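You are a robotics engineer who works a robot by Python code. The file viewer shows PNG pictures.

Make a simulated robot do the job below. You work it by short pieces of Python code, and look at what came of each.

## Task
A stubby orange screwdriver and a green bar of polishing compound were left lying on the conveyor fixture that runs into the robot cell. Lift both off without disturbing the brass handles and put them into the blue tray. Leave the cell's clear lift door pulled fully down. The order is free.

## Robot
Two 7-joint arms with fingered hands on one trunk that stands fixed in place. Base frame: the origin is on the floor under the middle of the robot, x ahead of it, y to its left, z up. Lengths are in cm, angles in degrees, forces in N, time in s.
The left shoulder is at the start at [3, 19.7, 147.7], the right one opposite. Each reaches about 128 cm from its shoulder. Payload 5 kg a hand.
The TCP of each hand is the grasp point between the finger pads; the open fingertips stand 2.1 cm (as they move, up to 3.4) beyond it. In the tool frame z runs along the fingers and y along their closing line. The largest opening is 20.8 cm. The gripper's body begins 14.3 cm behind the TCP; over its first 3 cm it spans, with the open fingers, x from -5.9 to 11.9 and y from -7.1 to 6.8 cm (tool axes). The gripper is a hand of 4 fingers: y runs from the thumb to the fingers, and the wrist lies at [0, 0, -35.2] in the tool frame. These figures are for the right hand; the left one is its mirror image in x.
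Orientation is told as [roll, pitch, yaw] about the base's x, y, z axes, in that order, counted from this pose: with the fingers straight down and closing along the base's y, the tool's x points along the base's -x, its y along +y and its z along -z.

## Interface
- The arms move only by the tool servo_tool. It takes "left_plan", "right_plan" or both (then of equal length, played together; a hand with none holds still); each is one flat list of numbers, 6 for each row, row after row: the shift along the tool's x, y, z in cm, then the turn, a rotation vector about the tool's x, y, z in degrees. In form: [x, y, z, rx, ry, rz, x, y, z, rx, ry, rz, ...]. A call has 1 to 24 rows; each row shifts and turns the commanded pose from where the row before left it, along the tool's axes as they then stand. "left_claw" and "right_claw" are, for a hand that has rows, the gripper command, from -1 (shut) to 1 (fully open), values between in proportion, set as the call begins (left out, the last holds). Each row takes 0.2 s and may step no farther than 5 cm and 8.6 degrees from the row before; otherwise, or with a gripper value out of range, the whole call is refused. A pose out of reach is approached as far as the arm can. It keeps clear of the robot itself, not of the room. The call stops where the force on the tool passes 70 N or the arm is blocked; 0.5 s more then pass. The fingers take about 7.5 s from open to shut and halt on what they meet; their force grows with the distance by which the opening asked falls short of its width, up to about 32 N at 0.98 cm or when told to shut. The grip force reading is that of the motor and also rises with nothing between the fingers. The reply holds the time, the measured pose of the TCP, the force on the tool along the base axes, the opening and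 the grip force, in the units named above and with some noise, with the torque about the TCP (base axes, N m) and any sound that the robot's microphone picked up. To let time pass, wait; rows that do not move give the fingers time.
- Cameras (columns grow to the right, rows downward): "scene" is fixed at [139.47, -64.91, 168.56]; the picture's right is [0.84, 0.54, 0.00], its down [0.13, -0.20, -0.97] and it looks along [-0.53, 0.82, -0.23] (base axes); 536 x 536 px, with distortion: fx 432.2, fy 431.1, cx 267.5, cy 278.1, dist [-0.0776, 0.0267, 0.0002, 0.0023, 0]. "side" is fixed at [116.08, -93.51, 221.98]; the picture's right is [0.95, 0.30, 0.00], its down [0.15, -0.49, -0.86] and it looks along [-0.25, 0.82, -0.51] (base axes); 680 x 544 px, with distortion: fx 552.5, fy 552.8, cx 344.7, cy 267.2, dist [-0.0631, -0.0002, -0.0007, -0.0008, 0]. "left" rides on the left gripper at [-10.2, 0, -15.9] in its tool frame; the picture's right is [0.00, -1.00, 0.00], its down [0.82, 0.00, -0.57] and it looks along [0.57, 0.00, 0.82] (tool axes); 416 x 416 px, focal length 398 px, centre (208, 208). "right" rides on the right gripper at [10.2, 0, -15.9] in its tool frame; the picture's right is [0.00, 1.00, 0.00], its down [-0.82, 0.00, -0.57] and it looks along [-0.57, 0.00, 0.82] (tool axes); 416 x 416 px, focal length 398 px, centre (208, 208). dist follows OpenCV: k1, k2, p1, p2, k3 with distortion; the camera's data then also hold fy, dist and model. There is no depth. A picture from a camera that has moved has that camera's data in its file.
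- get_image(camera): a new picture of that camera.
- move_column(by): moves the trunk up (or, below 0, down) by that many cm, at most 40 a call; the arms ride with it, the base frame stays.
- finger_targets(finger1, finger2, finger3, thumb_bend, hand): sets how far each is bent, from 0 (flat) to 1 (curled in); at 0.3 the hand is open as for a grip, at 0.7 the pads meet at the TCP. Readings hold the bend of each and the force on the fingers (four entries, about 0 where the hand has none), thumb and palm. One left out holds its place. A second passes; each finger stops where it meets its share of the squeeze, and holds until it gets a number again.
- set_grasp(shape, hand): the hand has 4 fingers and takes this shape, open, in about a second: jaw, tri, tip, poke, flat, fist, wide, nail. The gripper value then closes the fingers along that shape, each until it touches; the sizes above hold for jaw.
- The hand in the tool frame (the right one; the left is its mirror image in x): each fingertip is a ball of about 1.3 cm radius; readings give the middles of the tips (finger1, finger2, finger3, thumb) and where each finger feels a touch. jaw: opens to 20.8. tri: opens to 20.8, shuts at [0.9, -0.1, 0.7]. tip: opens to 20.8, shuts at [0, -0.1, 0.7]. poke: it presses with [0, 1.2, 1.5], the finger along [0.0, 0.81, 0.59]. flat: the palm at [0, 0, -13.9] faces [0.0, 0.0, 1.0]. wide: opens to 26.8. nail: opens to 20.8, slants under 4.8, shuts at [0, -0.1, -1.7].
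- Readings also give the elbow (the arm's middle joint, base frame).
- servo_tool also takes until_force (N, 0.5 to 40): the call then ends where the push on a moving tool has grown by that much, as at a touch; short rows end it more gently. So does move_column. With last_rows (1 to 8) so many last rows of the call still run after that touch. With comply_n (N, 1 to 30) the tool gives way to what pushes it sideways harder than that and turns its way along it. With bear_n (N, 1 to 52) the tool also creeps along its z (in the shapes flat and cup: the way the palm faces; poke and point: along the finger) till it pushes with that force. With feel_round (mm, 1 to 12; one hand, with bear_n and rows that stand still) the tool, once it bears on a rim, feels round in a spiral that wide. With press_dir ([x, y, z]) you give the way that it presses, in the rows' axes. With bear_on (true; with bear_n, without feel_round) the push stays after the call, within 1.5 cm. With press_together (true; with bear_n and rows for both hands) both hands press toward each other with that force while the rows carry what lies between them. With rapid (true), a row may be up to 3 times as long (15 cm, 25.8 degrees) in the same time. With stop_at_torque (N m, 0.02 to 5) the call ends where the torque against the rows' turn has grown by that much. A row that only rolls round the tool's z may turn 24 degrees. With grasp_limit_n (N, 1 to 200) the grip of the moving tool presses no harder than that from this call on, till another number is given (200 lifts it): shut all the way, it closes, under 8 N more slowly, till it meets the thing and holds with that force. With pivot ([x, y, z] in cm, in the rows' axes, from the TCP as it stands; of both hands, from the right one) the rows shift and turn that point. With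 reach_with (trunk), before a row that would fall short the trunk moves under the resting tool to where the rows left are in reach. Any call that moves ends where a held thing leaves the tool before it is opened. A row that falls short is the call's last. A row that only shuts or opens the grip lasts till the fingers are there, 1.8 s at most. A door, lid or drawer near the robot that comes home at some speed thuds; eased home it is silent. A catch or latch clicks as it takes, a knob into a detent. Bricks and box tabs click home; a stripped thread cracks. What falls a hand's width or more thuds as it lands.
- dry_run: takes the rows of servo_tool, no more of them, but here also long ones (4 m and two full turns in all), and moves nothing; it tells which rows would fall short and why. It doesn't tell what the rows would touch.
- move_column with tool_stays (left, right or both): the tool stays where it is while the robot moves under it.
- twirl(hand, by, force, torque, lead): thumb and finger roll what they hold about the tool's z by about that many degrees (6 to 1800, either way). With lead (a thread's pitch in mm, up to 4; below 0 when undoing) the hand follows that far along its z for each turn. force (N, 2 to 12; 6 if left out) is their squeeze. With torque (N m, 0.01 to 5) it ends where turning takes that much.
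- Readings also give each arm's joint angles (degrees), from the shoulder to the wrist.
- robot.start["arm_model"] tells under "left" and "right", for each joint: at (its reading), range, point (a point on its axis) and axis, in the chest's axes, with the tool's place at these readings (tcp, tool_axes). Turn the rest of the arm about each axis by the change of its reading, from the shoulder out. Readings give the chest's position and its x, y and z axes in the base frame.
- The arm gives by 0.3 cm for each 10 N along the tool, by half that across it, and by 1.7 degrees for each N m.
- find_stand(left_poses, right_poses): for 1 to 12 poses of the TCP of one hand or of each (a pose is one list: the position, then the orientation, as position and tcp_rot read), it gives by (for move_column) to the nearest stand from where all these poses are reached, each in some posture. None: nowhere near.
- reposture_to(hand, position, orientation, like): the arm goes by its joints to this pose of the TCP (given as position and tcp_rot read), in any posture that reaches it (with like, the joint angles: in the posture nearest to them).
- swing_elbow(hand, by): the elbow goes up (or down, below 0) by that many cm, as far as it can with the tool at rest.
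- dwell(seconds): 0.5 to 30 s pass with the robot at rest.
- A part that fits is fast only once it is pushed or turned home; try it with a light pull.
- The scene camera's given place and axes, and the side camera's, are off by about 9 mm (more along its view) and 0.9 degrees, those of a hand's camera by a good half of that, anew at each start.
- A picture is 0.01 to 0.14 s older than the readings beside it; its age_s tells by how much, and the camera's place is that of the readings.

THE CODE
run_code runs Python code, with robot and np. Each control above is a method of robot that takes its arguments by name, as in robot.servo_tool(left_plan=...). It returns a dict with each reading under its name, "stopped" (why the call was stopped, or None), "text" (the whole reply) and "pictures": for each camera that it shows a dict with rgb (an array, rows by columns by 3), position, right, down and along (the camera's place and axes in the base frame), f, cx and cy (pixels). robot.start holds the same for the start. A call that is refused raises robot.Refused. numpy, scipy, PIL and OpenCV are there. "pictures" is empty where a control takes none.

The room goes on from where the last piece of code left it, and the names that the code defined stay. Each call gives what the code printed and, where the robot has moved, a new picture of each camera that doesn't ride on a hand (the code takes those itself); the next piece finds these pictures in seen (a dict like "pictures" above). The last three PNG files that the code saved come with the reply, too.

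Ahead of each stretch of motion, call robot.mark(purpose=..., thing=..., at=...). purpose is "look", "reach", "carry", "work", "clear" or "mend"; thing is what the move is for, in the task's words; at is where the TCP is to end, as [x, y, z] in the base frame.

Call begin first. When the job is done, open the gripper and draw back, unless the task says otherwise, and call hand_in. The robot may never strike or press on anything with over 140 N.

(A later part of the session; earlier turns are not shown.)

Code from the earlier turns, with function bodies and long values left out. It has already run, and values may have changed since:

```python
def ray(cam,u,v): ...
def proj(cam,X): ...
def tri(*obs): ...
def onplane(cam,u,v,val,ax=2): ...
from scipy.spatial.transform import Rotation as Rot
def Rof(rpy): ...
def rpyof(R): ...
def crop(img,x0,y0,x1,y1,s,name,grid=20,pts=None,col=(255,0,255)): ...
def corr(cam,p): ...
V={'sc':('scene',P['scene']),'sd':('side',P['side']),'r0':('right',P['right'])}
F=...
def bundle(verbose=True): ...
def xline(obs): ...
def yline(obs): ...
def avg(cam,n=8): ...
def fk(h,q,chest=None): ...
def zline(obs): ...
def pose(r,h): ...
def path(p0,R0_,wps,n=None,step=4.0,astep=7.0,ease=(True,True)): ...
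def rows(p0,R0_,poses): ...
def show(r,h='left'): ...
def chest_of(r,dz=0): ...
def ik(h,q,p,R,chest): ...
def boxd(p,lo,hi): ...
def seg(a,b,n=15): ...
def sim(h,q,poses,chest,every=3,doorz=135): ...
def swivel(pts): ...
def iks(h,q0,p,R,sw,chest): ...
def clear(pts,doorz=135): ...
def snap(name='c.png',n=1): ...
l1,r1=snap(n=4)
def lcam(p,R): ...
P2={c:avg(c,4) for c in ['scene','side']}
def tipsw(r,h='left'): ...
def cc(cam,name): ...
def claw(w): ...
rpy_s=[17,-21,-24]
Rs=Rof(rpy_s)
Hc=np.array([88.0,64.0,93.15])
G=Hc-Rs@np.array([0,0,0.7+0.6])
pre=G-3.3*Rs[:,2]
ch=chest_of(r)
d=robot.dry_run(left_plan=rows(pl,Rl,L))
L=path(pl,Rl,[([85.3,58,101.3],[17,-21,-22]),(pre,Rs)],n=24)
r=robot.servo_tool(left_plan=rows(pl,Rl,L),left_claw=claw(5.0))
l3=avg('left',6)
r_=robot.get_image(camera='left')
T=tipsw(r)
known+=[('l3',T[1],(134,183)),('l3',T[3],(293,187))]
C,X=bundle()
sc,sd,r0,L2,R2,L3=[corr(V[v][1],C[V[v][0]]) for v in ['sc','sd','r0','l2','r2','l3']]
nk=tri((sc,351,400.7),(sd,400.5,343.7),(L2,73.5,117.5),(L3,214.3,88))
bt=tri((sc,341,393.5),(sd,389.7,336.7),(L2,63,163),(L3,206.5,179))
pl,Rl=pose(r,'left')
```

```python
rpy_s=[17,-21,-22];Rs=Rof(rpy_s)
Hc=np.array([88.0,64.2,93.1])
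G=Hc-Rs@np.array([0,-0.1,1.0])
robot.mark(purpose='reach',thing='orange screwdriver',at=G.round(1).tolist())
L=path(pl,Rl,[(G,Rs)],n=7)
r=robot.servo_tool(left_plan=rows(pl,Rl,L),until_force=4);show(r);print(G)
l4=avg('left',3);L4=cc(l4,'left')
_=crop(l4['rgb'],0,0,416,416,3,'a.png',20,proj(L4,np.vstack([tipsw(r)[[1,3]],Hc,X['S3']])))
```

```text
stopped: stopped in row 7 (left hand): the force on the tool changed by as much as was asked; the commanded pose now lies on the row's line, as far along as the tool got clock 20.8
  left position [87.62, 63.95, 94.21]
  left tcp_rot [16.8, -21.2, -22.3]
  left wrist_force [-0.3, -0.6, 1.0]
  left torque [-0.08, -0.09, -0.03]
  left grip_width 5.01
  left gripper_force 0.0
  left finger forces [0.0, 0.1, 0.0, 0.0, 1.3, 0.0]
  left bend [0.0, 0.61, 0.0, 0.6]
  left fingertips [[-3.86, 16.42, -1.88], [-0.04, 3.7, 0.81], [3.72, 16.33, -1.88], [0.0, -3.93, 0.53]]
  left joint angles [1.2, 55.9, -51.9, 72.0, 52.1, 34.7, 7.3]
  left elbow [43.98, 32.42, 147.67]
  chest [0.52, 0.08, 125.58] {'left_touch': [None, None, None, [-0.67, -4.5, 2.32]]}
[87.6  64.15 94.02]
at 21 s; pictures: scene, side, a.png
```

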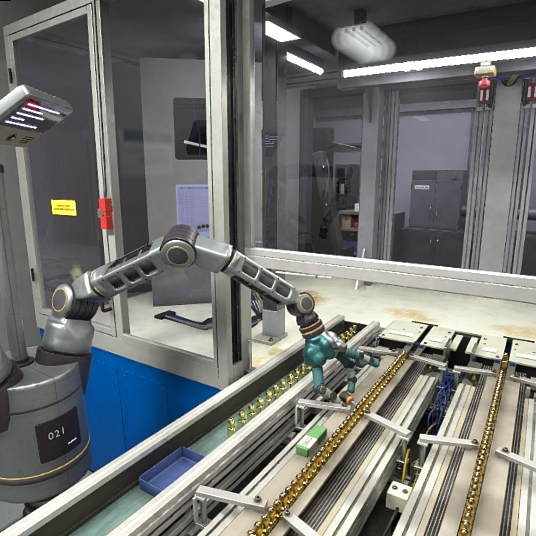

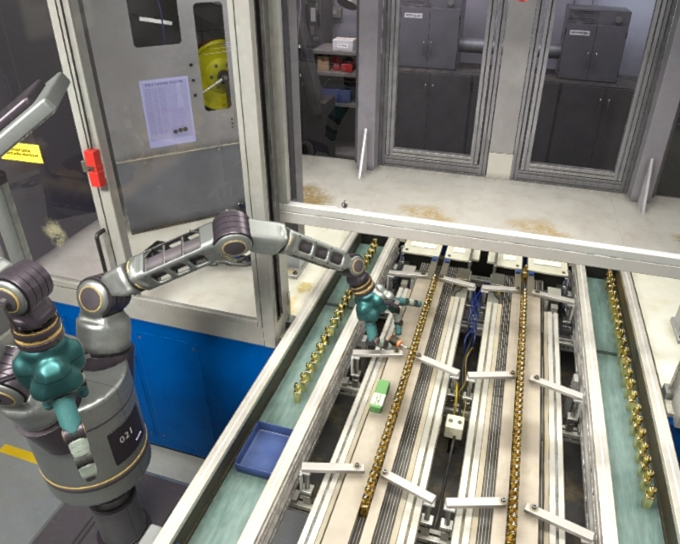

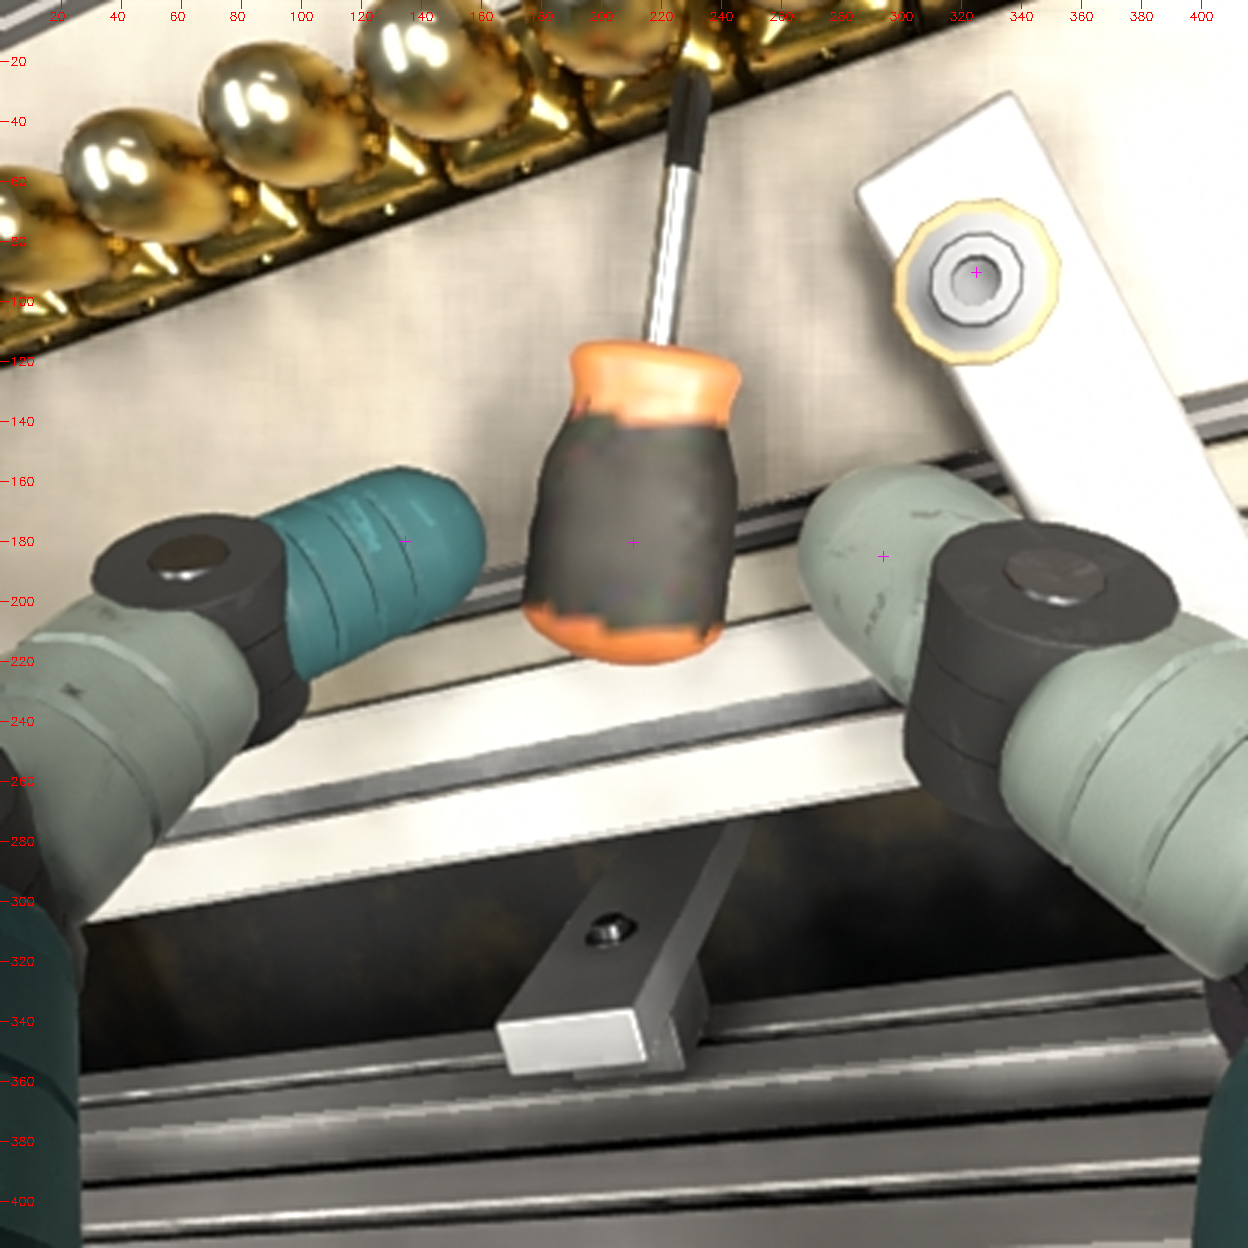

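```python
r=robot.servo_tool(left_plan=[0,0.17,0,0,0,0]+[0]*6*4,left_claw=-1,grasp_limit_n=14);show(r)
l5=avg('left',3);L5=cc(l5,'left')
_=crop(l5['rgb'],0,0,416,416,3,'a.png',20,proj(L5,np.vstack([tipsw(r)[[1,3]],Hc,X['S3']])))
```

```text
stopped: None clock 22.2
  left position [87.69, 64.01, 94.23]
  left tcp_rot [16.8, -21.1, -22.3]
  left wrist_force [0.5, 0.1, 0.3]
  left torque [-0.02, 0.02, 0.02]
  left grip_width 3.13
  left gripper_force 13.7
  left finger forces [0.0, 10.2, 0.0, 0.0, 10.7, 0.0]
  left bend [0.06, 0.65, 0.06, 0.63]
  left fingertips [[-3.65, 15.57, -1.16], [0.0, 2.55, 0.83], [3.77, 15.56, -1.2], [-0.03, -3.16, 0.49]]
  left joint angles [1.4, 56.0, -52.0, 71.7, 52.0, 34.8, 7.5]
  left elbow [44.26, 32.02, 147.46]
  chest [0.55, 0.1, 125.58] {'left_touch': [None, [0.09, 1.45, 0.8], None, [-0.03, -1.93, 0.65]]}
at 22 s; pictures: scene, side, a.png
```

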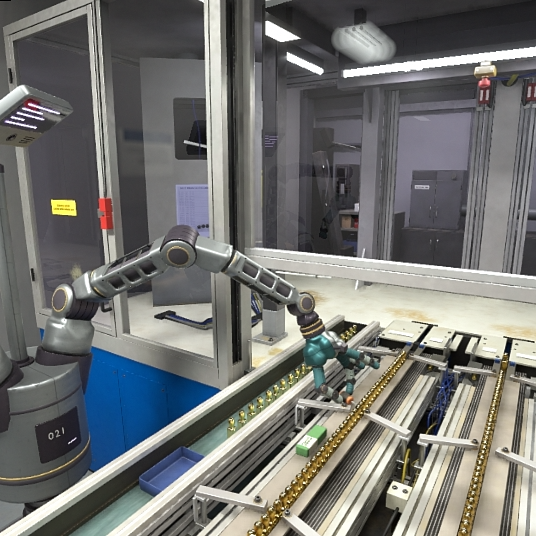

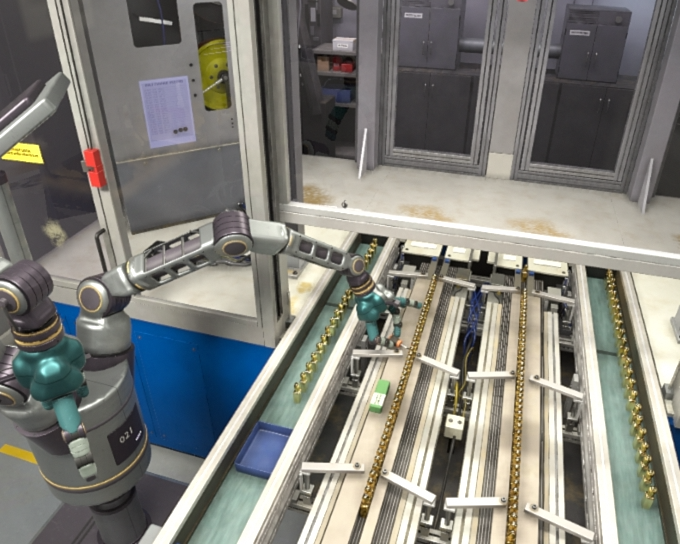

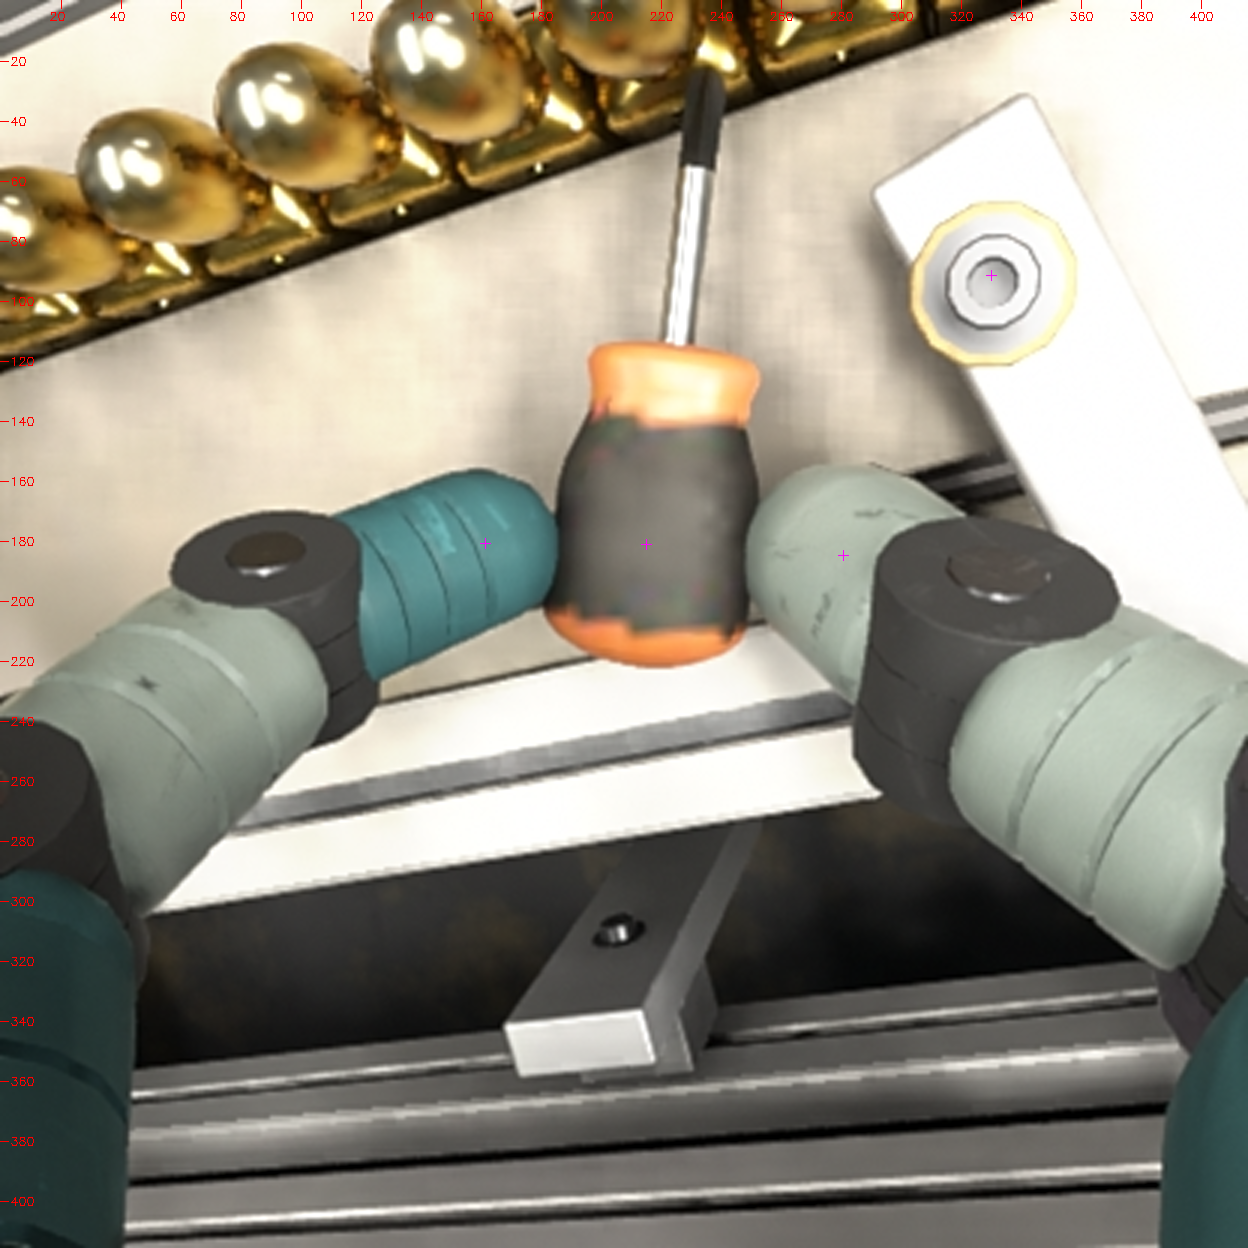

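```python
rd5=r
pl,Rl=pose(r,'left')
P5={c:avg(c,5) for c in ['scene','side']}
J=np.array([[0,-3.4,.85],[0,-4.4,-2.7],[0,-7.5,-7],[0,-4,-15],[0,2.55,.83],[0,5.2,-1.2],[0,8.3,-5.5],[0,4.5,-14],[-3.7,15.56,-1.2],[-3.7,13.8,-4],[-3.7,10.5,-8]])
W=pl+J@Rl.T
_=crop(P5['scene']['rgb'],295,315,395,415,11,'a.png',10,proj(sc,W))
_=crop(P5['side']['rgb'],345,270,435,360,12,'b.png',10,proj(sd,W))
L1=cc(l1,'left')
print('near rail inner top',yline([(L1,200,135.5),(L1,400,118.5),(sd,253.5,400),(sd,220,461),(R2,262,190),(R2,317.5,253)]))
print('near rail outer top',yline([(L1,200,165),(L1,400,151.5),(sd,239,400),(sd,220,435),(sc,206,400),(sc,120,454.5),(R2,290,190),(R2,350,251)]))
print('far rail near edge',yline([(r0,200,68.5),(r0,380,67),(sd,292,429),(sd,267,478),(sc,204,456),(sc,154,495.5),(L2,0,321),(L2,400,318.7)]))
print('far rail far edge',yline([(r0,200,88.5),(r0,360,87),(L2,0,291),(L2,400,280)]))
```

```text
near rail inner top (array([51.68, 91.99]), array([ 0.05, -0.26,  0.51, -0.37,  0.23, -0.16]))
near rail outer top (array([47.19, 91.74]), array([-0.22, -0.15,  0.65, -0.2 , -0.15,  0.03, -0.49,  0.52]))
far rail near edge (array([67.75, 92.02]), array([-0.03, -0.04,  0.13,  0.27, -0.02,  0.01, -0.23, -0.11]))
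far rail far edge (array([71.87, 91.95]), array([-0.01,  0.01, -0.02,  0.02]))
at 22 s; pictures: a.png, b.png
```

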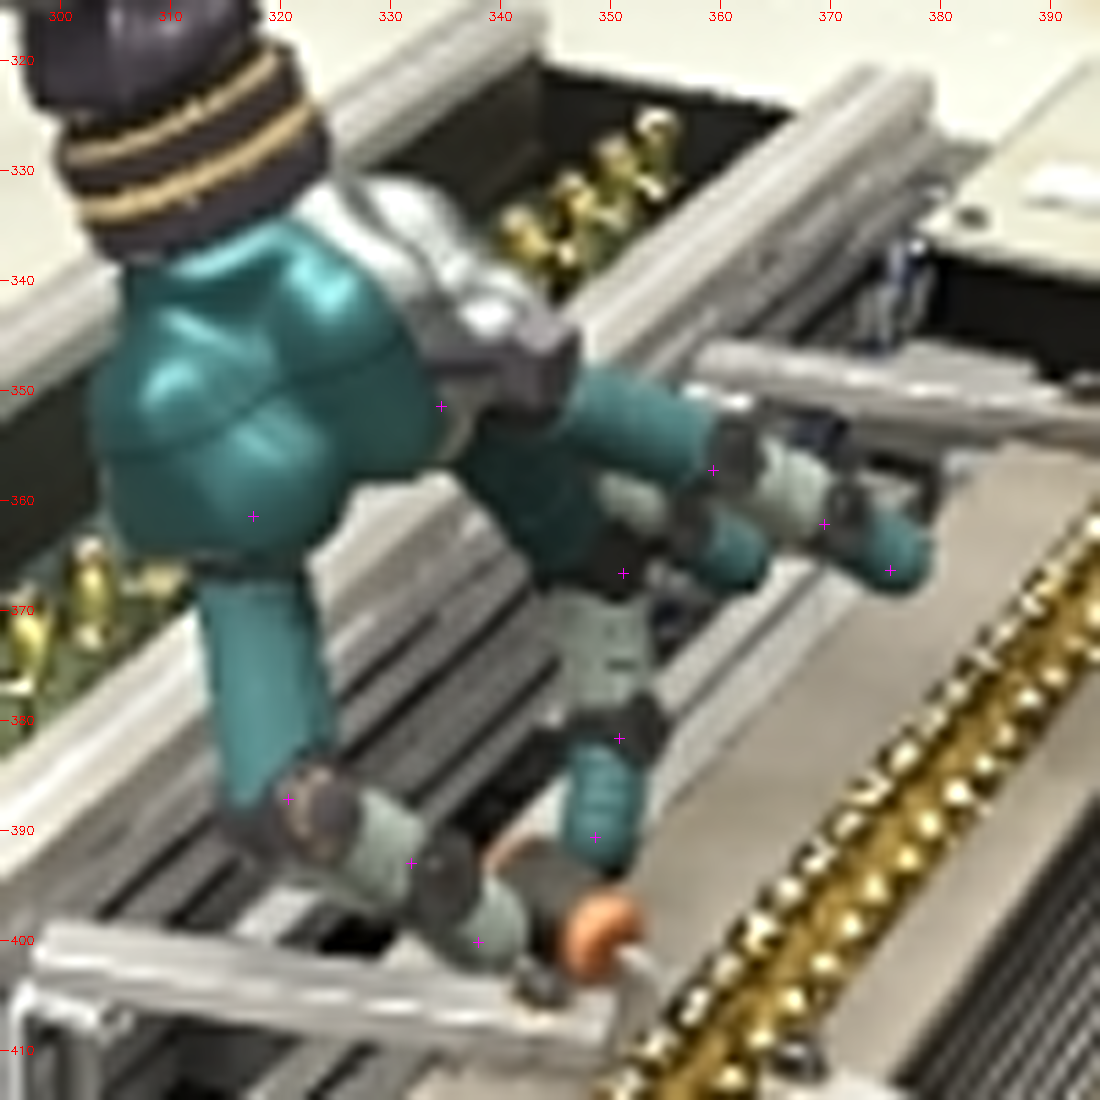

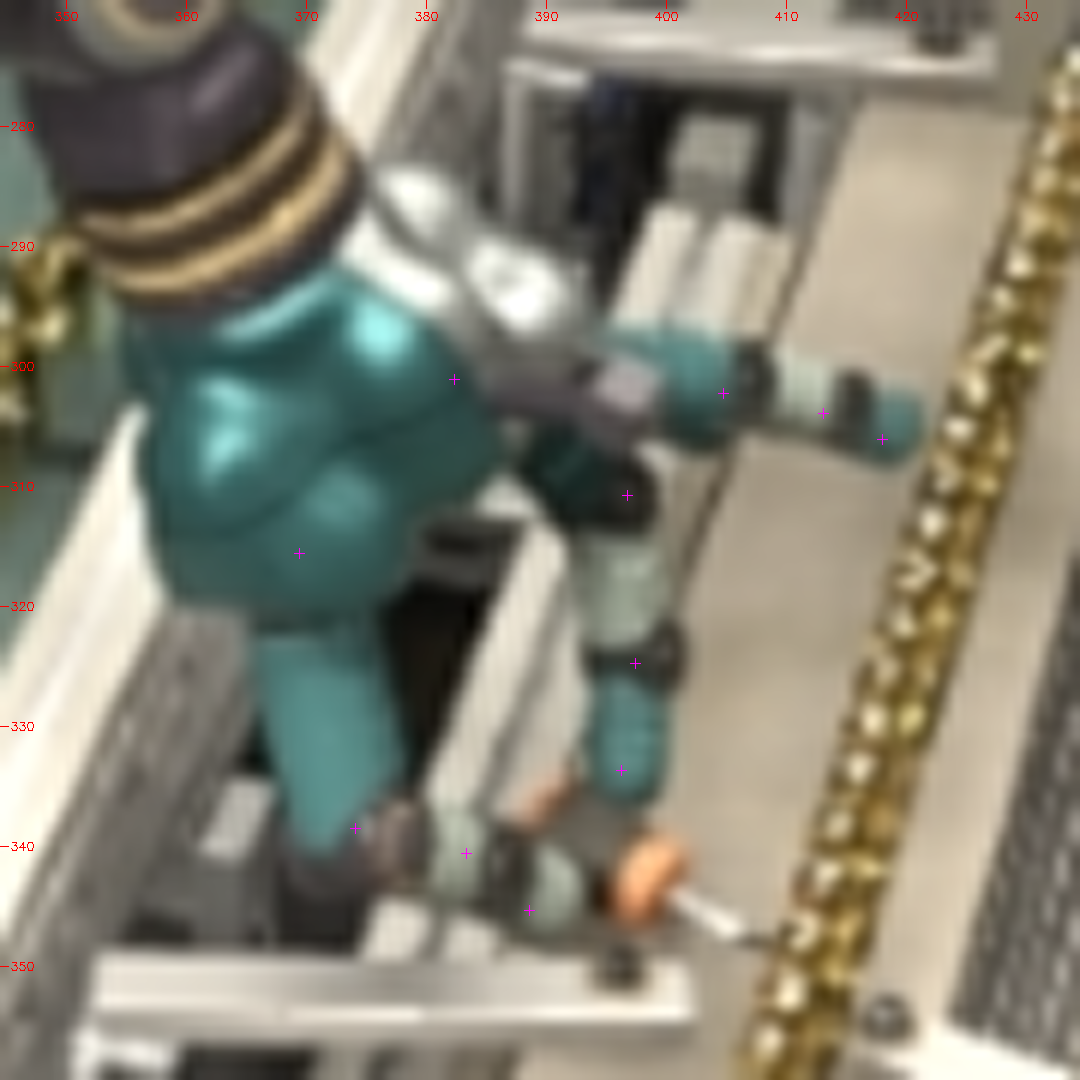

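```python
def chain(pts,rs,n=6):
    P_=[];R_=[]
    for i in range(len(pts)-1):
        P_.append(seg(np.array(pts[i],float),np.array(pts[i+1],float),n));R_.append(np.linspace(rs[i],rs[i+1],n))
    return np.vstack(P_),np.concatenate(R_)
def handmodel(parts):
    c=[chain(*p) for p in parts];return np.vstack([x[0] for x in c]),np.concatenate([x[1] for x in c])
idle=[([[x,15.6,-1.2],[x,13.9,-4.1],[x,10.6,-8.2],[x,4.5,-14]],[1.3,1.5,1.6,1.7]) for x in(-3.7,3.7)]
palm=[([[-4,-5,-16],[4,-5,-16],[4,5,-16],[-4,5,-16],[-10,0,-16]],[2.6]*5)]
HM=handmodel([([[0,-3.6,.85],[0,-4.8,-2.3],[0,-8,-6.7],[0,-4,-15]],[1.6,1.75,1.9,1.9]),([[0,2.9,.83],[0,5.4,-1.2],[0,8.4,-5.5],[0,4.5,-14]],[1.3,1.5,1.6,1.7])]+idle+palm)
TRAY=[([53.6,0.2,80],[54.05,18.2,87.2]),([66.05,0.2,80],[66.5,18.2,87.2]),([53.6,0.15,80],[66.5,0.6,87.2]),([53.6,17.8,80],[66.5,18.25,87.2])]
RAILS=[([47.2,-30,60],[51.7,150,92]),([67.7,-30,60],[71.9,150,92]),([74.5,-1,60],[93,8,93.5]),([78,-30,60],[110,120,91.4]),([59.5,32.5,80],[63,150,91.7]),([94.8,-7,80],[97.2,120,96.4])]
def dist(HM,p,R,boxes):
    W=p+HM[0]@R.T
    return min((boxd(W,*b)-HM[1]).min() for b in boxes)
hc_t=np.array([0,-0.22,1.1])
ax_w=np.array([np.cos(np.radians(-22.3)),np.sin(np.radians(-22.3)),0])
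def Rplace(psi,droll,dp=0):
    a=np.array([np.cos(np.radians(psi)),np.sin(np.radians(psi)),0])
    return (Rot.from_rotvec(np.cross([0,0,1],a)*np.radians(dp))*Rot.from_rotvec(a*np.radians(droll))*Rot.from_euler('z',psi+22.3,degrees=True)).as_matrix()@Rl,a
# candidate bar footprints (tilted release, nearly along y)
def barroom(S,Sr):
    best=(-9,)
    for al in (-20,-15,-10,-5,0,5,10,15,20):
        u=np.array([-np.sin(np.radians(al)),np.cos(np.radians(al))]);n=np.array([u[1],-u[0]])
        hw=6.3*abs(u[0])+1.9*u[1]
        for cx in (54.3+hw+0.4,65.9-hw-0.4):
            d=S[:,:2]-[cx,9.2];q=np.abs(np.stack([d@n,d@u],1))-[1.9,6.3]
            m=(np.linalg.norm(np.maximum(q,0),axis=1)-Sr).min()
            if m>best[0]: best=(round(m,2),al,round(cx,1))
    return best
res=[]
for psi in range(-100,101,10):
  for dr in (-15,-10,-5,0,5,10,15):
    R,a=Rplace(psi,dr)
    zlow=((HM[0]-hc_t)@R.T)[:,2]-HM[1];z=max(83.8+1.72,83.8+0.05-zlow.min())
    bb=None
    for x in np.arange(56,64.5,.5):
      for y in np.arange(3,16,.5):
        h=np.array([x,y,z]);S=h+np.outer([-0.8,0,1.5,2.4,4,5.5,7.3],a);Sr=np.array([1.7,1.7,1.6,1.4,.3,.3,.3])
        m=min((S[:,0]-Sr-54.3).min(),(65.9-S[:,0]-Sr).min(),(S[:,1]-Sr-.8).min(),(17.5-S[:,1]-Sr).min())
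        if m<0.3: continue
        p=h-R@hc_t
        dt=dist(HM,p,R,TRAY)
        if dt<0.3: continue
        dl=dist(HM,p,R,RAILS)
        if dl<0.5: continue
        b=barroom(S,Sr)
        if bb is None or b[0]>bb[0][0]: bb=(b,psi,dr,x,y,round(z-85.5,2),round(dt,2),round(dl,2))
    if bb: res.append(bb)
for x in res: print([float(v) for v in x[0]],[float(v) for v in x[1:]])
```

```text
[-0.3, -5.0, 63.1] [0.0, 10.0, 57.5, 10.5, 1.2, 0.34, 0.83]
[-0.3, -10.0, 62.5] [0.0, 15.0, 57.5, 12.5, 1.47, 0.44, 0.78]
[-0.3, -5.0, 63.1] [10.0, 10.0, 57.5, 10.5, 1.2, 0.31, 0.83]
[0.13, -20.0, 61.6] [10.0, 15.0, 57.5, 15.0, 1.47, 0.31, 1.93]
[0.08, 0.0, 63.6] [20.0, 10.0, 57.5, 14.0, 1.2, 0.49, 0.83]
[0.08, 0.0, 63.6] [20.0, 15.0, 57.5, 14.0, 1.47, 0.92, 1.45]
[-0.05, 0.0, 63.6] [30.0, 10.0, 57.5, 13.0, 1.2, 0.75, 0.52]
[-0.05, 0.0, 63.6] [30.0, 15.0, 57.0, 13.0, 1.47, 0.75, 0.52]
[-0.26, 0.0, 63.6] [40.0, 10.0, 58.0, 12.0, 1.2, 0.89, 0.6]
[-0.18, -20.0, 61.6] [40.0, 15.0, 57.5, 12.0, 1.47, 0.87, 0.66]
[-0.3, -5.0, 63.1] [50.0, 10.0, 58.5, 8.5, 1.2, 0.35, 0.54]
[-0.14, 0.0, 63.6] [50.0, 15.0, 58.0, 10.5, 1.47, 0.36, 0.86]
at 22 s; pictures: none, as the robot has not moved
```

```python
def distv(HM,ps,R,boxes):
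    W=ps[:,None,:]+(HM[0]@R.T)[None]
    return np.min([(boxd(W,*b)-HM[1]).min(1) for b in boxes],0)
def search(HM,psis,drs,dps,drops):
  res=[]
  xs,ys=np.meshgrid(np.arange(56,64.6,.4),np.arange(2.5,16.1,.5));xy=np.stack([xs.ravel(),ys.ravel()],1)
  Sr=np.array([1.7,1.7,1.6,1.4,.3,.3,.3])
  for psi in psis:
   for dr in drs:
    for dp in dps:
     R,a=Rplace(psi,dr,dp)
     zlow=(((HM[0]-hc_t)@R.T)[:,2]-HM[1]).min()
     for drop in drops:
      z=85.5+drop
      if z+zlow<83.8 or z-7.4*np.sin(np.radians(dp+6))<84.0: continue
      h=np.c_[xy,np.full(len(xy),z)];S=h[:,None]+np.outer([-0.3,0,1.5,2.4,4,5.5,7.3],a)[None]
      m=np.min([(S[...,0]-Sr-54.3).min(1),(65.9-S[...,0]-Sr).min(1),(S[...,1]-Sr-.8).min(1),(17.5-S[...,1]-Sr).min(1)],0)
      ok=m>0.2;h=h[ok];S=S[ok]
      if not len(h): continue
      p=h-R@hc_t;dt=distv(HM,p,R,TRAY);dl=distv(HM,p,R,RAILS);ok=np.where((dt>.25)&(dl>.5))[0]
      if not len(ok): continue
      sc_=np.maximum((S[ok,:,0]-Sr).min(1)-54.3,65.9-(S[ok,:,0]+Sr).max(1));i=ok[np.argmax(sc_+0.01*dl[ok])]
      res.append([drop,sc_.max(),psi,dr,dp,*h[i,:2],dt[i],dl[i]])
  return np.array(res)
res=search(HM,range(-100,101,10),(-17,-8,0,8,16),(0,10,20),(0.3,1,1.5,2,2.5,3))
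for d_ in np.unique(res[:,0]):
    x=res[res[:,0]==d_];print(x[np.argsort(-x[:,1])[:6]])
```

```text
[[  0.3    2.12 -20.   -17.     0.    58.4    6.5    0.57   0.69]]
[[  1.     2.17  40.     0.    10.    58.4    7.     0.48   0.52]
 [  1.     2.12 -20.   -17.     0.    58.4    6.     0.32   1.06]
 [  1.     2.12 -20.    -8.    10.    58.4    6.5    0.26   0.89]
 [  1.     2.12 -20.   -17.    10.    58.4    6.5    0.7    1.06]
 [  1.     2.12 -20.     0.    10.    58.4    7.5    0.42   0.54]
 [  1.     1.7  -10.   -17.    10.    58.     6.5    0.56   0.85]]
[[ 1.5   4.11 50.   16.   10.   56.8   9.5   0.38  0.54]
 [ 1.5   3.37 40.    8.    0.   59.6   8.5   0.5   0.85]
 [ 1.5   3.37 40.    8.   10.   59.6   7.5   0.28  0.54]
 [ 1.5   3.31 50.    8.   10.   57.6   7.    0.41  0.55]
 [ 1.5   3.31 50.   16.    0.   57.6  10.5   0.44  0.62]
 [ 1.5   3.21 40.   16.   10.   56.8  10.5   0.34  0.9 ]]
[[ 2.    4.51 50.   16.   20.   56.4   7.5   0.27  0.73]
 [ 2.    4.11 50.   16.   10.   56.8   8.5   0.44  0.58]
 [ 2.    3.71 50.    8.   20.   57.2   6.    0.45  0.89]
 [ 2.    3.37 40.   16.    0.   59.6  10.    0.3   0.78]
 [ 2.    3.37 40.    8.   10.   59.6   7.    0.42  0.54]
 [ 2.    3.37 40.    8.    0.   59.6   7.5   0.47  1.03]]
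[[ 2.5   5.55 60.   16.   20.   56.4   6.    0.47  0.51]
 [ 2.5   4.51 50.   16.   20.   56.4   7.    0.46  0.87]
 [ 2.5   4.11 50.   16.   10.   56.8   7.    0.26  0.73]
 [ 2.5   4.11 50.    8.   20.   56.8   5.5   0.36  0.53]
 [ 2.5   3.71 50.   16.    0.   57.2   8.    0.4   0.53]
 [ 2.5   3.37 40.    8.   10.   59.6   6.5   0.57  0.54]]
[[ 3.    5.55 60.   16.   20.   56.4   5.5   0.62  0.66]
 [ 3.    5.15 60.   16.   10.   56.8   5.5   0.45  0.51]
 [ 3.    4.51 50.   16.   10.   56.4   6.    0.34  0.56]
 [ 3.    4.51 50.   16.   20.   56.4   6.    0.47  1.02]
 [ 3.    4.11 50.    8.   20.   56.8   5.    0.26  0.69]
 [ 3.    3.85 60.   -8.    0.   60.    4.    0.62  0.51]]
at 22 s; pictures: none, as the robot has not moved
```

```python
res=search(HM,list(range(45,91,5))+[-75,-65,-55,-45,-35],(12,16,20,24,28),(0,7,14),(1.5,1.8,2.1,2.4))
for d_ in np.unique(res[:,0]):
    x=res[res[:,0]==d_];print(x[np.argsort(-x[:,1])[:5]])
    x=x[x[:,2]<0];print('neg',x[np.argsort(-x[:,1])[:2]])
def binding(HM,p,R,boxes,lim=1.2):
    W=p+HM[0]@R.T
    for j,b in enumerate(boxes):
        d=boxd(W,*b)-HM[1]
        for i in np.argsort(d)[:3]:
            if d[i]<lim: print('  box',j,'d %.2f'%d[i],HM[0][i],W[i])
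for psi,dr,dp,h in [(60,20,7,[56.6,8,87.4]),(75,20,7,[56.6,8,87.4]),(-60,20,7,[61.8,12,87.4])]:
    R,a=Rplace(psi,dr,dp);print(psi,rpyof(R));binding(HM,np.array(h)-R@hc_t,R,TRAY+RAILS)
```

```text
[[ 1.5   4.61 55.   16.   14.   56.8   8.5   0.4   0.58]
 [ 1.5   4.21 55.   12.   14.   57.2   7.    0.27  0.62]
 [ 1.5   4.21 55.   16.    7.   57.2   9.    0.33  0.63]
 [ 1.5   4.11 50.   16.   14.   56.8   9.    0.34  0.76]
 [ 1.5   3.71 50.   16.    7.   57.2   9.5   0.27  0.74]]
neg []
[[ 1.8   5.01 55.   20.   14.   56.4   9.5   0.4   0.54]
 [ 1.8   4.61 55.   16.   14.   56.8   8.    0.41  0.59]
 [ 1.8   4.51 50.   20.   14.   56.4  10.    0.3   0.7 ]
 [ 1.8   4.21 55.   12.   14.   57.2   7.    0.5   0.66]
 [ 1.8   4.21 55.   16.    7.   57.2   8.5   0.41  0.65]]
neg []
[[ 2.1   5.01 55.   24.   14.   56.4  10.    0.3   1.  ]
 [ 2.1   5.01 55.   20.   14.   56.4   9.    0.39  0.63]
 [ 2.1   4.61 55.   20.    7.   56.8   9.5   0.39  0.65]
 [ 2.1   4.61 55.   16.   14.   56.8   7.5   0.43  0.65]
 [ 2.1   4.51 50.   24.    7.   56.4  11.    0.44  0.73]]
neg []
[[ 2.4   5.55 60.   20.   14.   56.4   7.5   0.34  0.61]
 [ 2.4   5.01 55.   20.   14.   56.4   8.    0.29  0.74]
 [ 2.4   5.01 55.   24.    7.   56.4  10.    0.32  0.73]
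 [ 2.4   5.01 55.   24.   14.   56.4  10.    0.49  1.06]
 [ 2.4   4.61 55.   20.    7.   56.8   8.5   0.28  0.77]]
neg []
60 [ 37.18 -12.83  52.75]
  box 0 d 0.99 [0.   2.9  0.83] [54.47  9.03 89.45]
  box 1 d 0.04 [ 0.  -8.  -6.7] [65.08  1.13 88.88]
  box 1 d 0.04 [ 0.  -8.  -6.7] [65.08  1.13 88.88]
  box 1 d 0.36 [ 0.   -7.36 -5.82] [64.3   1.81 88.57]
  box 2 d -0.14 [ 0.  -8.  -6.7] [65.08  1.13 88.88]
  box 2 d -0.14 [ 0.  -8.  -6.7] [65.08  1.13 88.88]
  box 2 d -0.04 [ 0.   -7.36 -5.82] [64.3   1.81 88.57]
  box 4 d 0.31 [ 0.   5.4 -1.2] [53.44  8.95 92.5 ]
  box 4 d 0.31 [ 0.   5.4 -1.2] [53.44  8.95 92.5 ]
  box 4 d 0.49 [ 0.    4.9  -0.79] [53.65  8.96 91.89]
  box 5 d 0.65 [  0.    -6.4  -10.02] [65.18  0.05 92.4 ]
  box 5 d 0.67 [ 0.   -7.2  -8.36] [65.13  0.59 90.64]
  box 5 d 0.72 [ 0.  -8.  -6.7] [65.08  1.13 88.88]
75 [ 37.18 -12.83  67.75]
  box 0 d 0.96 [0.   2.9  0.83] [54.27  8.45 89.45]
  box 1 d -0.44 [ 0.   -7.36 -5.82] [65.63  4.02 88.57]
  box 1 d -0.22 [ 0.  -8.  -6.7] [66.57  3.56 88.88]
  box 1 d -0.22 [ 0.  -8.  -6.7] [66.57  3.56 88.88]
  box 4 d 0.18 [ 0.   5.4 -1.2] [53.3   8.09 92.5 ]
  box 4 d 0.18 [ 0.   5.4 -1.2] [53.3   8.09 92.5 ]
  box 4 d 0.34 [ 0.    4.9  -0.79] [53.5   8.17 91.89]
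  box 5 d -1.05 [  0.    -6.4  -10.02] [66.95  2.54 92.4 ]
  box 5 d -0.96 [ 0.   -7.2  -8.36] [66.76  3.05 90.64]
  box 5 d -0.77 [ 0.  -8.  -6.7] [66.57  3.56 88.88]
-60 [ 37.18 -12.83 -67.25]
  box 0 d -0.89 [ 0.   -6.08 -4.06] [54.57  9.11 87.96]
  box 0 d -0.78 [ 0.   -6.72 -4.94] [53.58  8.77 88.26]
  box 0 d -0.21 [ 0.   -5.44 -3.18] [55.56  9.44 87.65]
  box 4 d -1.90 [ 0.  -8.  -6.7] [51.61  8.09 88.88]
  box 4 d -1.90 [ 0.   -7.2  -8.36] [51.11  8.32 90.64]
  box 4 d -1.90 [ 0.  -8.  -6.7] [51.61  8.09 88.88]
at 22 s; pictures: none, as the robot has not moved
```

```python
Rp_,a=Rplace(55,16,8)
Hp=np.array([57.1,8.8,87.0]);Gp=Hp-Rp_@hc_t;print(Gp,rpyof(Rp_));binding(HM,Gp,Rp_,TRAY+RAILS)
hov=Gp+[0.7,0,6.5]
ch=chest_of(r)
La=path(pl,Rl,[(pl+[-1.1,0.2,0.9],Rl),(pl+[-2.3,-0.1,2.8],Rl)],n=4,ease=(True,False))
Lb=path(*La[-1],[([82.5,57,101.5],[18,-21,-18]),([72,35,104.5],[24,-17,12]),([60,12.5,99.5],[31,-14,42]),(hov,Rp_)],n=20)
L=La+Lb
sim('left',r['left_joint angles'],L,ch,2)
print([round(dist(HM,p,R,TRAY+RAILS),1) for p,R in L])
rw=rows(pl,Rl,L);A=np.array(rw).reshape(-1,6);print(np.linalg.norm(A[:,:3],axis=1),np.linalg.norm(A[:,3:],axis=1))
print(robot.dry_run(left_plan=rw)['text'])
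```

```text
[57.27  8.36 88.02] [ 33.02 -12.29  49.17]
  box 0 d 0.61 [0.   2.9  0.83] [54.96 10.1  88.88]
  box 0 d 1.04 [0.   3.4  0.42] [54.73 10.13 89.48]
  box 1 d 0.43 [ 0.  -8.  -6.7] [64.93  1.39 89.25]
  box 1 d 0.43 [ 0.  -8.  -6.7] [64.93  1.39 89.25]
  box 1 d 0.61 [ 0.   -7.36 -5.82] [64.22  2.11 88.87]
  box 2 d 0.29 [ 0.  -8.  -6.7] [64.93  1.39 89.25]
  box 2 d 0.29 [ 0.  -8.  -6.7] [64.93  1.39 89.25]
  box 2 d 0.38 [ 0.   -7.36 -5.82] [64.22  2.11 88.87]
  box 4 d 0.59 [ 0.   5.4 -1.2] [53.79 10.26 91.88]
  box 4 d 0.59 [ 0.   5.4 -1.2] [53.79 10.26 91.88]
  box 4 d 0.60 [ 0.    6.   -2.06] [53.62 10.11 92.9 ]
  box 5 d 0.87 [ 0.  -8.  -6.7] [64.93  1.39 89.25]
  box 5 d 0.87 [ 0.  -8.  -6.7] [64.93  1.39 89.25]
  box 5 d 0.95 [ 0.   -7.2  -8.36] [64.85  0.94 91.03]
0 [87. 64. 94.] q [  2.  56. -52.  72.  52.  35.   7.] el [ 44.  32. 147.] wr [ 72.  59. 126.] e0.0 wall 14.3 door 9.9
2 [86. 64. 96.] q [  0.  54. -52.  75.  52.  35.   6.] el [ 43.  32. 149.] wr [ 71.  59. 127.] e0.0 wall 13.5 door 8.7
4 [85. 63. 98.] q [ -2.  52. -54.  78.  51.  34.   7.] el [ 42.  31. 151.] wr [ 70.  58. 129.] e0.0 wall 13.8 door 8.4
6 [ 83.  58. 101.] q [-12.  48. -59.  87.  50.  30.  12.] el [ 40.  26. 156.] wr [ 68.  52. 132.] e0.0 wall 16.2 door 12.6
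8 [ 80.  52. 103.] q [-27.  51. -68.  96.  48.  27.  27.] el [ 39.  17. 157.] wr [ 67.  42. 134.] e0.0 wall 21.9 door 21.0
10 [ 77.  45. 104.] q [-40.  59. -78. 101.  47.  30.  43.] el [ 38.   6. 156.] wr [ 66.  33. 135.] e0.0 wall 27.8 door 29.0
12 [ 74.  38. 104.] q [-50.  69. -85. 104.  47.  38.  60.] el [ 36.  -4. 152.] wr [ 66.  24. 135.] e0.0 wall 30.8 door 36.2
14 [ 70.  32. 104.] q [-57.  78. -89. 104.  45.  47.  76.] el [ 33. -12. 147.] wr [ 66.  15. 135.] e0.0 wall 31.6 door 42.8
16 [ 67.  25. 104.] q [-62.  85. -90. 103.  44.  57.  90.] el [ 30. -17. 143.] wr [ 66.   7. 134.] e0.0 wall 32.4 door 49.4
18 [ 63.  19. 102.] q [-65.  91. -90. 100.  43.  68. 103.] el [ 27. -20. 139.] wr [ 66.   0. 132.] e0.0 wall 32.4 door 55.9
20 [ 60.  13. 100.] q [-67.  95. -89.  96.  43.  77. 115.] el [ 26. -22. 136.] wr [ 67.  -5. 129.] e0.0 wall 32.4 door 61.6
22 [58.  9. 96.] q [-66.  98. -86.  91.  45.  83. 124.] el [ 27. -22. 133.] wr [ 68.  -8. 125.] e0.0 wall 32.4 door 61.6
23 [58.  8. 95.] q [-65.  99. -85.  90.  46.  84. 126.] el [ 27. -22. 132.] wr [ 68.  -9. 123.] e0.0 wall 32.4 door 61.6
[np.float64(-0.3), np.float64(0.3), np.float64(1.2), np.float64(2.3), np.float64(3.1), np.float64(4.6), np.float64(6.4), np.float64(7.2), np.float64(7.8), np.float64(8.4), np.float64(8.8), np.float64(9.3), np.float64(9.1), np.float64(8.9), np.float64(8.6), np.float64(8.2), np.float64(7.7), np.float64(6.9), np.float64(6.3), np.float64(5.9), np.float64(5.8), np.float64(5.2), np.float64(3.4), np.float64(2.4)]
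[0.44 0.85 1.18 1.26 1.32 2.66 3.62 3.46 3.57 3.67 3.73 3.74 3.72 3.65
 3.68 3.81 3.86 3.84 3.74 3.56 3.31 3.33 2.73 1.36] [0.   0.   0.   0.   0.71 1.42 2.03 3.89 4.86 4.86 4.86 4.86 4.86 4.86
 4.61 4.59 4.59 4.59 4.59 4.59 4.59 4.37 3.04 1.52]
every row is in reach
left fingertips at the last pose, as now bent (base frame): [[49.7, 17.7, 104.3], [56.1, 10.0, 94.9], [45.0, 12.2, 102.6], [60.2, 7.3, 92.2]]
at 22 s; pictures: scene, side
```

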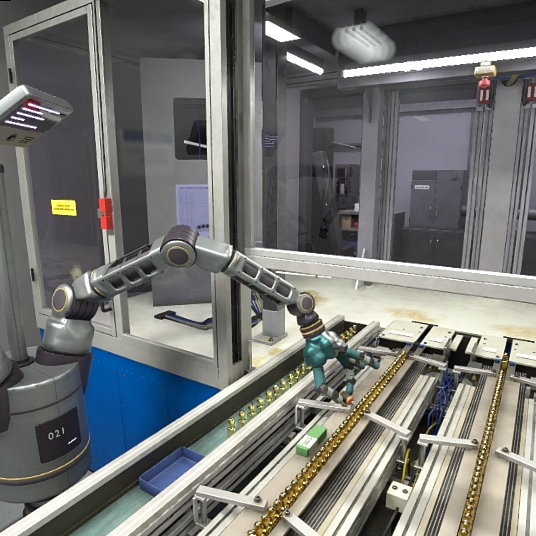

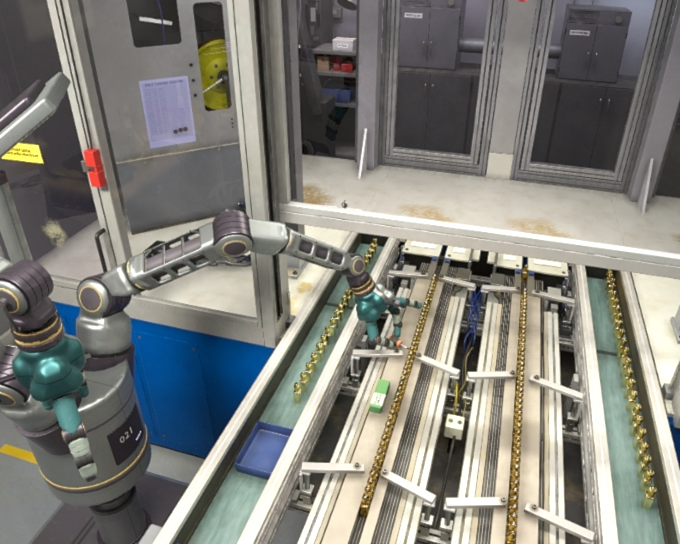

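```python
mid=(np.array([81.5,54,103.]),Rof([19,-20,-14]))
Lb=path(*La[-1],[mid],n=6,ease=(True,True));L=La+Lb
q1=sim('left',r['left_joint angles'],L,ch,2)
hov=Gp+[0.9,0,8]
for sw in (-15,-25):
    q2,pts,e=iks('left',np.array([-50,70,-50,90,30,70,130.]),hov,Rp_,sw,ch);print(sw,q2,pts[3],e)
    for t in (0.15,.3,.5,.7,.85,1):
        pts,Rt,_=fk('left',q1+(q2-q1)*t,ch);print('   ',pts[-1].round(0),rpyof(Rt).round(0),pts[3].round(0),clear(pts),round(dist(HM,pts[-1],Rt,TRAY+RAILS),1))
```

```text
0 [87. 64. 94.] q [  2.  56. -52.  72.  52.  35.   7.] el [ 44.  32. 147.] wr [ 72.  59. 126.] e0.0 wall 14.3 door 9.9
2 [86. 64. 96.] q [  0.  54. -52.  75.  52.  35.   6.] el [ 43.  32. 149.] wr [ 71.  59. 127.] e0.0 wall 13.5 door 8.7
4 [85. 63. 98.] q [ -2.  52. -54.  78.  51.  34.   7.] el [ 43.  31. 151.] wr [ 70.  58. 129.] e0.0 wall 13.8 door 8.5
6 [ 83.  59. 100.] q [-11.  50. -58.  85.  50.  31.  13.] el [ 41.  26. 154.] wr [ 69.  52. 131.] e0.0 wall 16.5 door 12.2
8 [ 82.  55. 102.] q [-20.  50. -64.  91.  48.  29.  20.] el [ 40.  21. 157.] wr [ 68.  47. 134.] e0.0 wall 19.5 door 17.0
9 [ 82.  54. 103.] q [-22.  50. -66.  92.  48.  29.  22.] el [ 40.  20. 157.] wr [ 68.  46. 134.] e0.0 wall 20.1 door 17.9
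-15 [-46.99  63.12 -37.76  89.8   -6.51  70.52 166.54] [ 35.37  -2.72 153.64] 0.00029400882907285866
    [81. 42. 99.] [  9. -17.  -4.] [ 40.  16. 157.] (np.float64(26.5), np.float64(26.3)) 5.1
    [78. 32. 97.] [ 3. -9.  6.] [ 40.  13. 156.] (np.float64(32.4), np.float64(34.6)) 2.6
    [72. 22. 94.] [ 6.  0. 19.] [ 39.   8. 155.] (np.float64(32.4), np.float64(45.9)) 0.5
    [66. 14. 94.] [16.  3. 32.] [ 38.   4. 155.] (np.float64(32.4), np.float64(57.1)) -1.5
    [62. 11. 95.] [26. -1. 42.] [ 37.   1. 154.] (np.float64(32.4), np.float64(59.2)) 1.7
    [58.  8. 96.] [ 33. -12.  49.] [ 35.  -3. 154.] (np.float64(32.4), np.float64(60.3)) 3.6
-25 [-52.49  67.72 -47.4   89.8    2.92  70.29 158.79] [ 33.43  -7.11 151.89] 0.00019472252474750644
    [ 81.  43. 100.] [  9. -17.  -4.] [ 40.  16. 156.] (np.float64(26.7), np.float64(26.4)) 5.5
    [79. 33. 97.] [  4. -10.   5.] [ 40.  12. 156.] (np.float64(32.4), np.float64(34.8)) 3.2
    [73. 22. 95.] [ 6. -2. 18.] [ 39.   6. 155.] (np.float64(32.4), np.float64(46.1)) 1.3
    [67. 15. 94.] [16.  2. 32.] [ 37.   1. 154.] (np.float64(32.4), np.float64(57.2)) -1.1
    [62. 11. 95.] [25. -2. 41.] [ 36.  -3. 153.] (np.float64(32.4), np.float64(60.5)) 1.4
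    [58.  8. 96.] [ 33. -12.  49.] [ 33.  -7. 152.] (np.float64(32.4), np.float64(61.3)) 3.6
at 22 s; pictures: none, as the robot has not moved
```

```python
robot.mark(purpose='carry',thing='orange screwdriver',at=Gp.round(1).tolist())
hov=Gp+[0.8,0,6.5]
Lb=path(*La[-1],[([82.5,57,101.5],[18,-21,-18]),([72,35,105],[24,-17,12]),([60,12.5,100],[31,-14,42]),(hov,Rp_)],n=20)
L=La+Lb
pr,Rr=pose(r,'right')
Rp=path(pr,Rr,[(pr+[4,-15,0],Rr)],n=10);Rp+=[Rp[-1]]*14
print(robot.dry_run(left_plan=rows(pl,Rl,L),right_plan=rows(pr,Rr,Rp))['text'])
r=robot.servo_tool(left_plan=rows(pl,Rl,L),right_plan=rows(pr,Rr,Rp));show(r)
rd6=r
l6,r6=snap(n=4)
```

```text
every row is in reach
left fingertips at the last pose, as now bent (base frame): [[49.9, 17.6, 104.2], [56.2, 10.0, 94.9], [45.2, 12.2, 102.6], [60.3, 7.3, 92.2]]
right fingertips at the last pose, as now bent (base frame): [[33.7, -46.4, 134.4], [36.1, -43.6, 134.5], [38.5, -40.8, 134.5], [54.1, -58.7, 134.8]]
stopped: None clock 28.4
  left position [58.14, 8.55, 94.16]
  left tcp_rot [33.0, -12.5, 49.1]
  left wrist_force [1.0, 0.3, -1.0]
  left torque [0.04, 0.01, -0.03]
  left grip_width 2.95
  left gripper_force 14.0
  left finger forces [0.0, 10.4, 0.0, 0.0, 11.1, 0.0]
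  left bend [0.26, 0.65, 0.26, 0.63]
  left fingertips [[-3.62, 12.37, 0.63], [0.0, 2.55, 0.83], [3.69, 12.41, 0.61], [-0.03, -3.16, 0.49]]
  left joint angles [-65.4, 99.1, -85.6, 90.6, 46.1, 83.8, 125.7]
  left elbow [26.25, -21.76, 132.45]
  chest [0.35, -0.28, 125.64] {'left_touch': [None, [0.16, 1.55, 0.93], None, [-0.04, -1.93, 0.7]]}
at 28 s; pictures: scene, side, c.png
```

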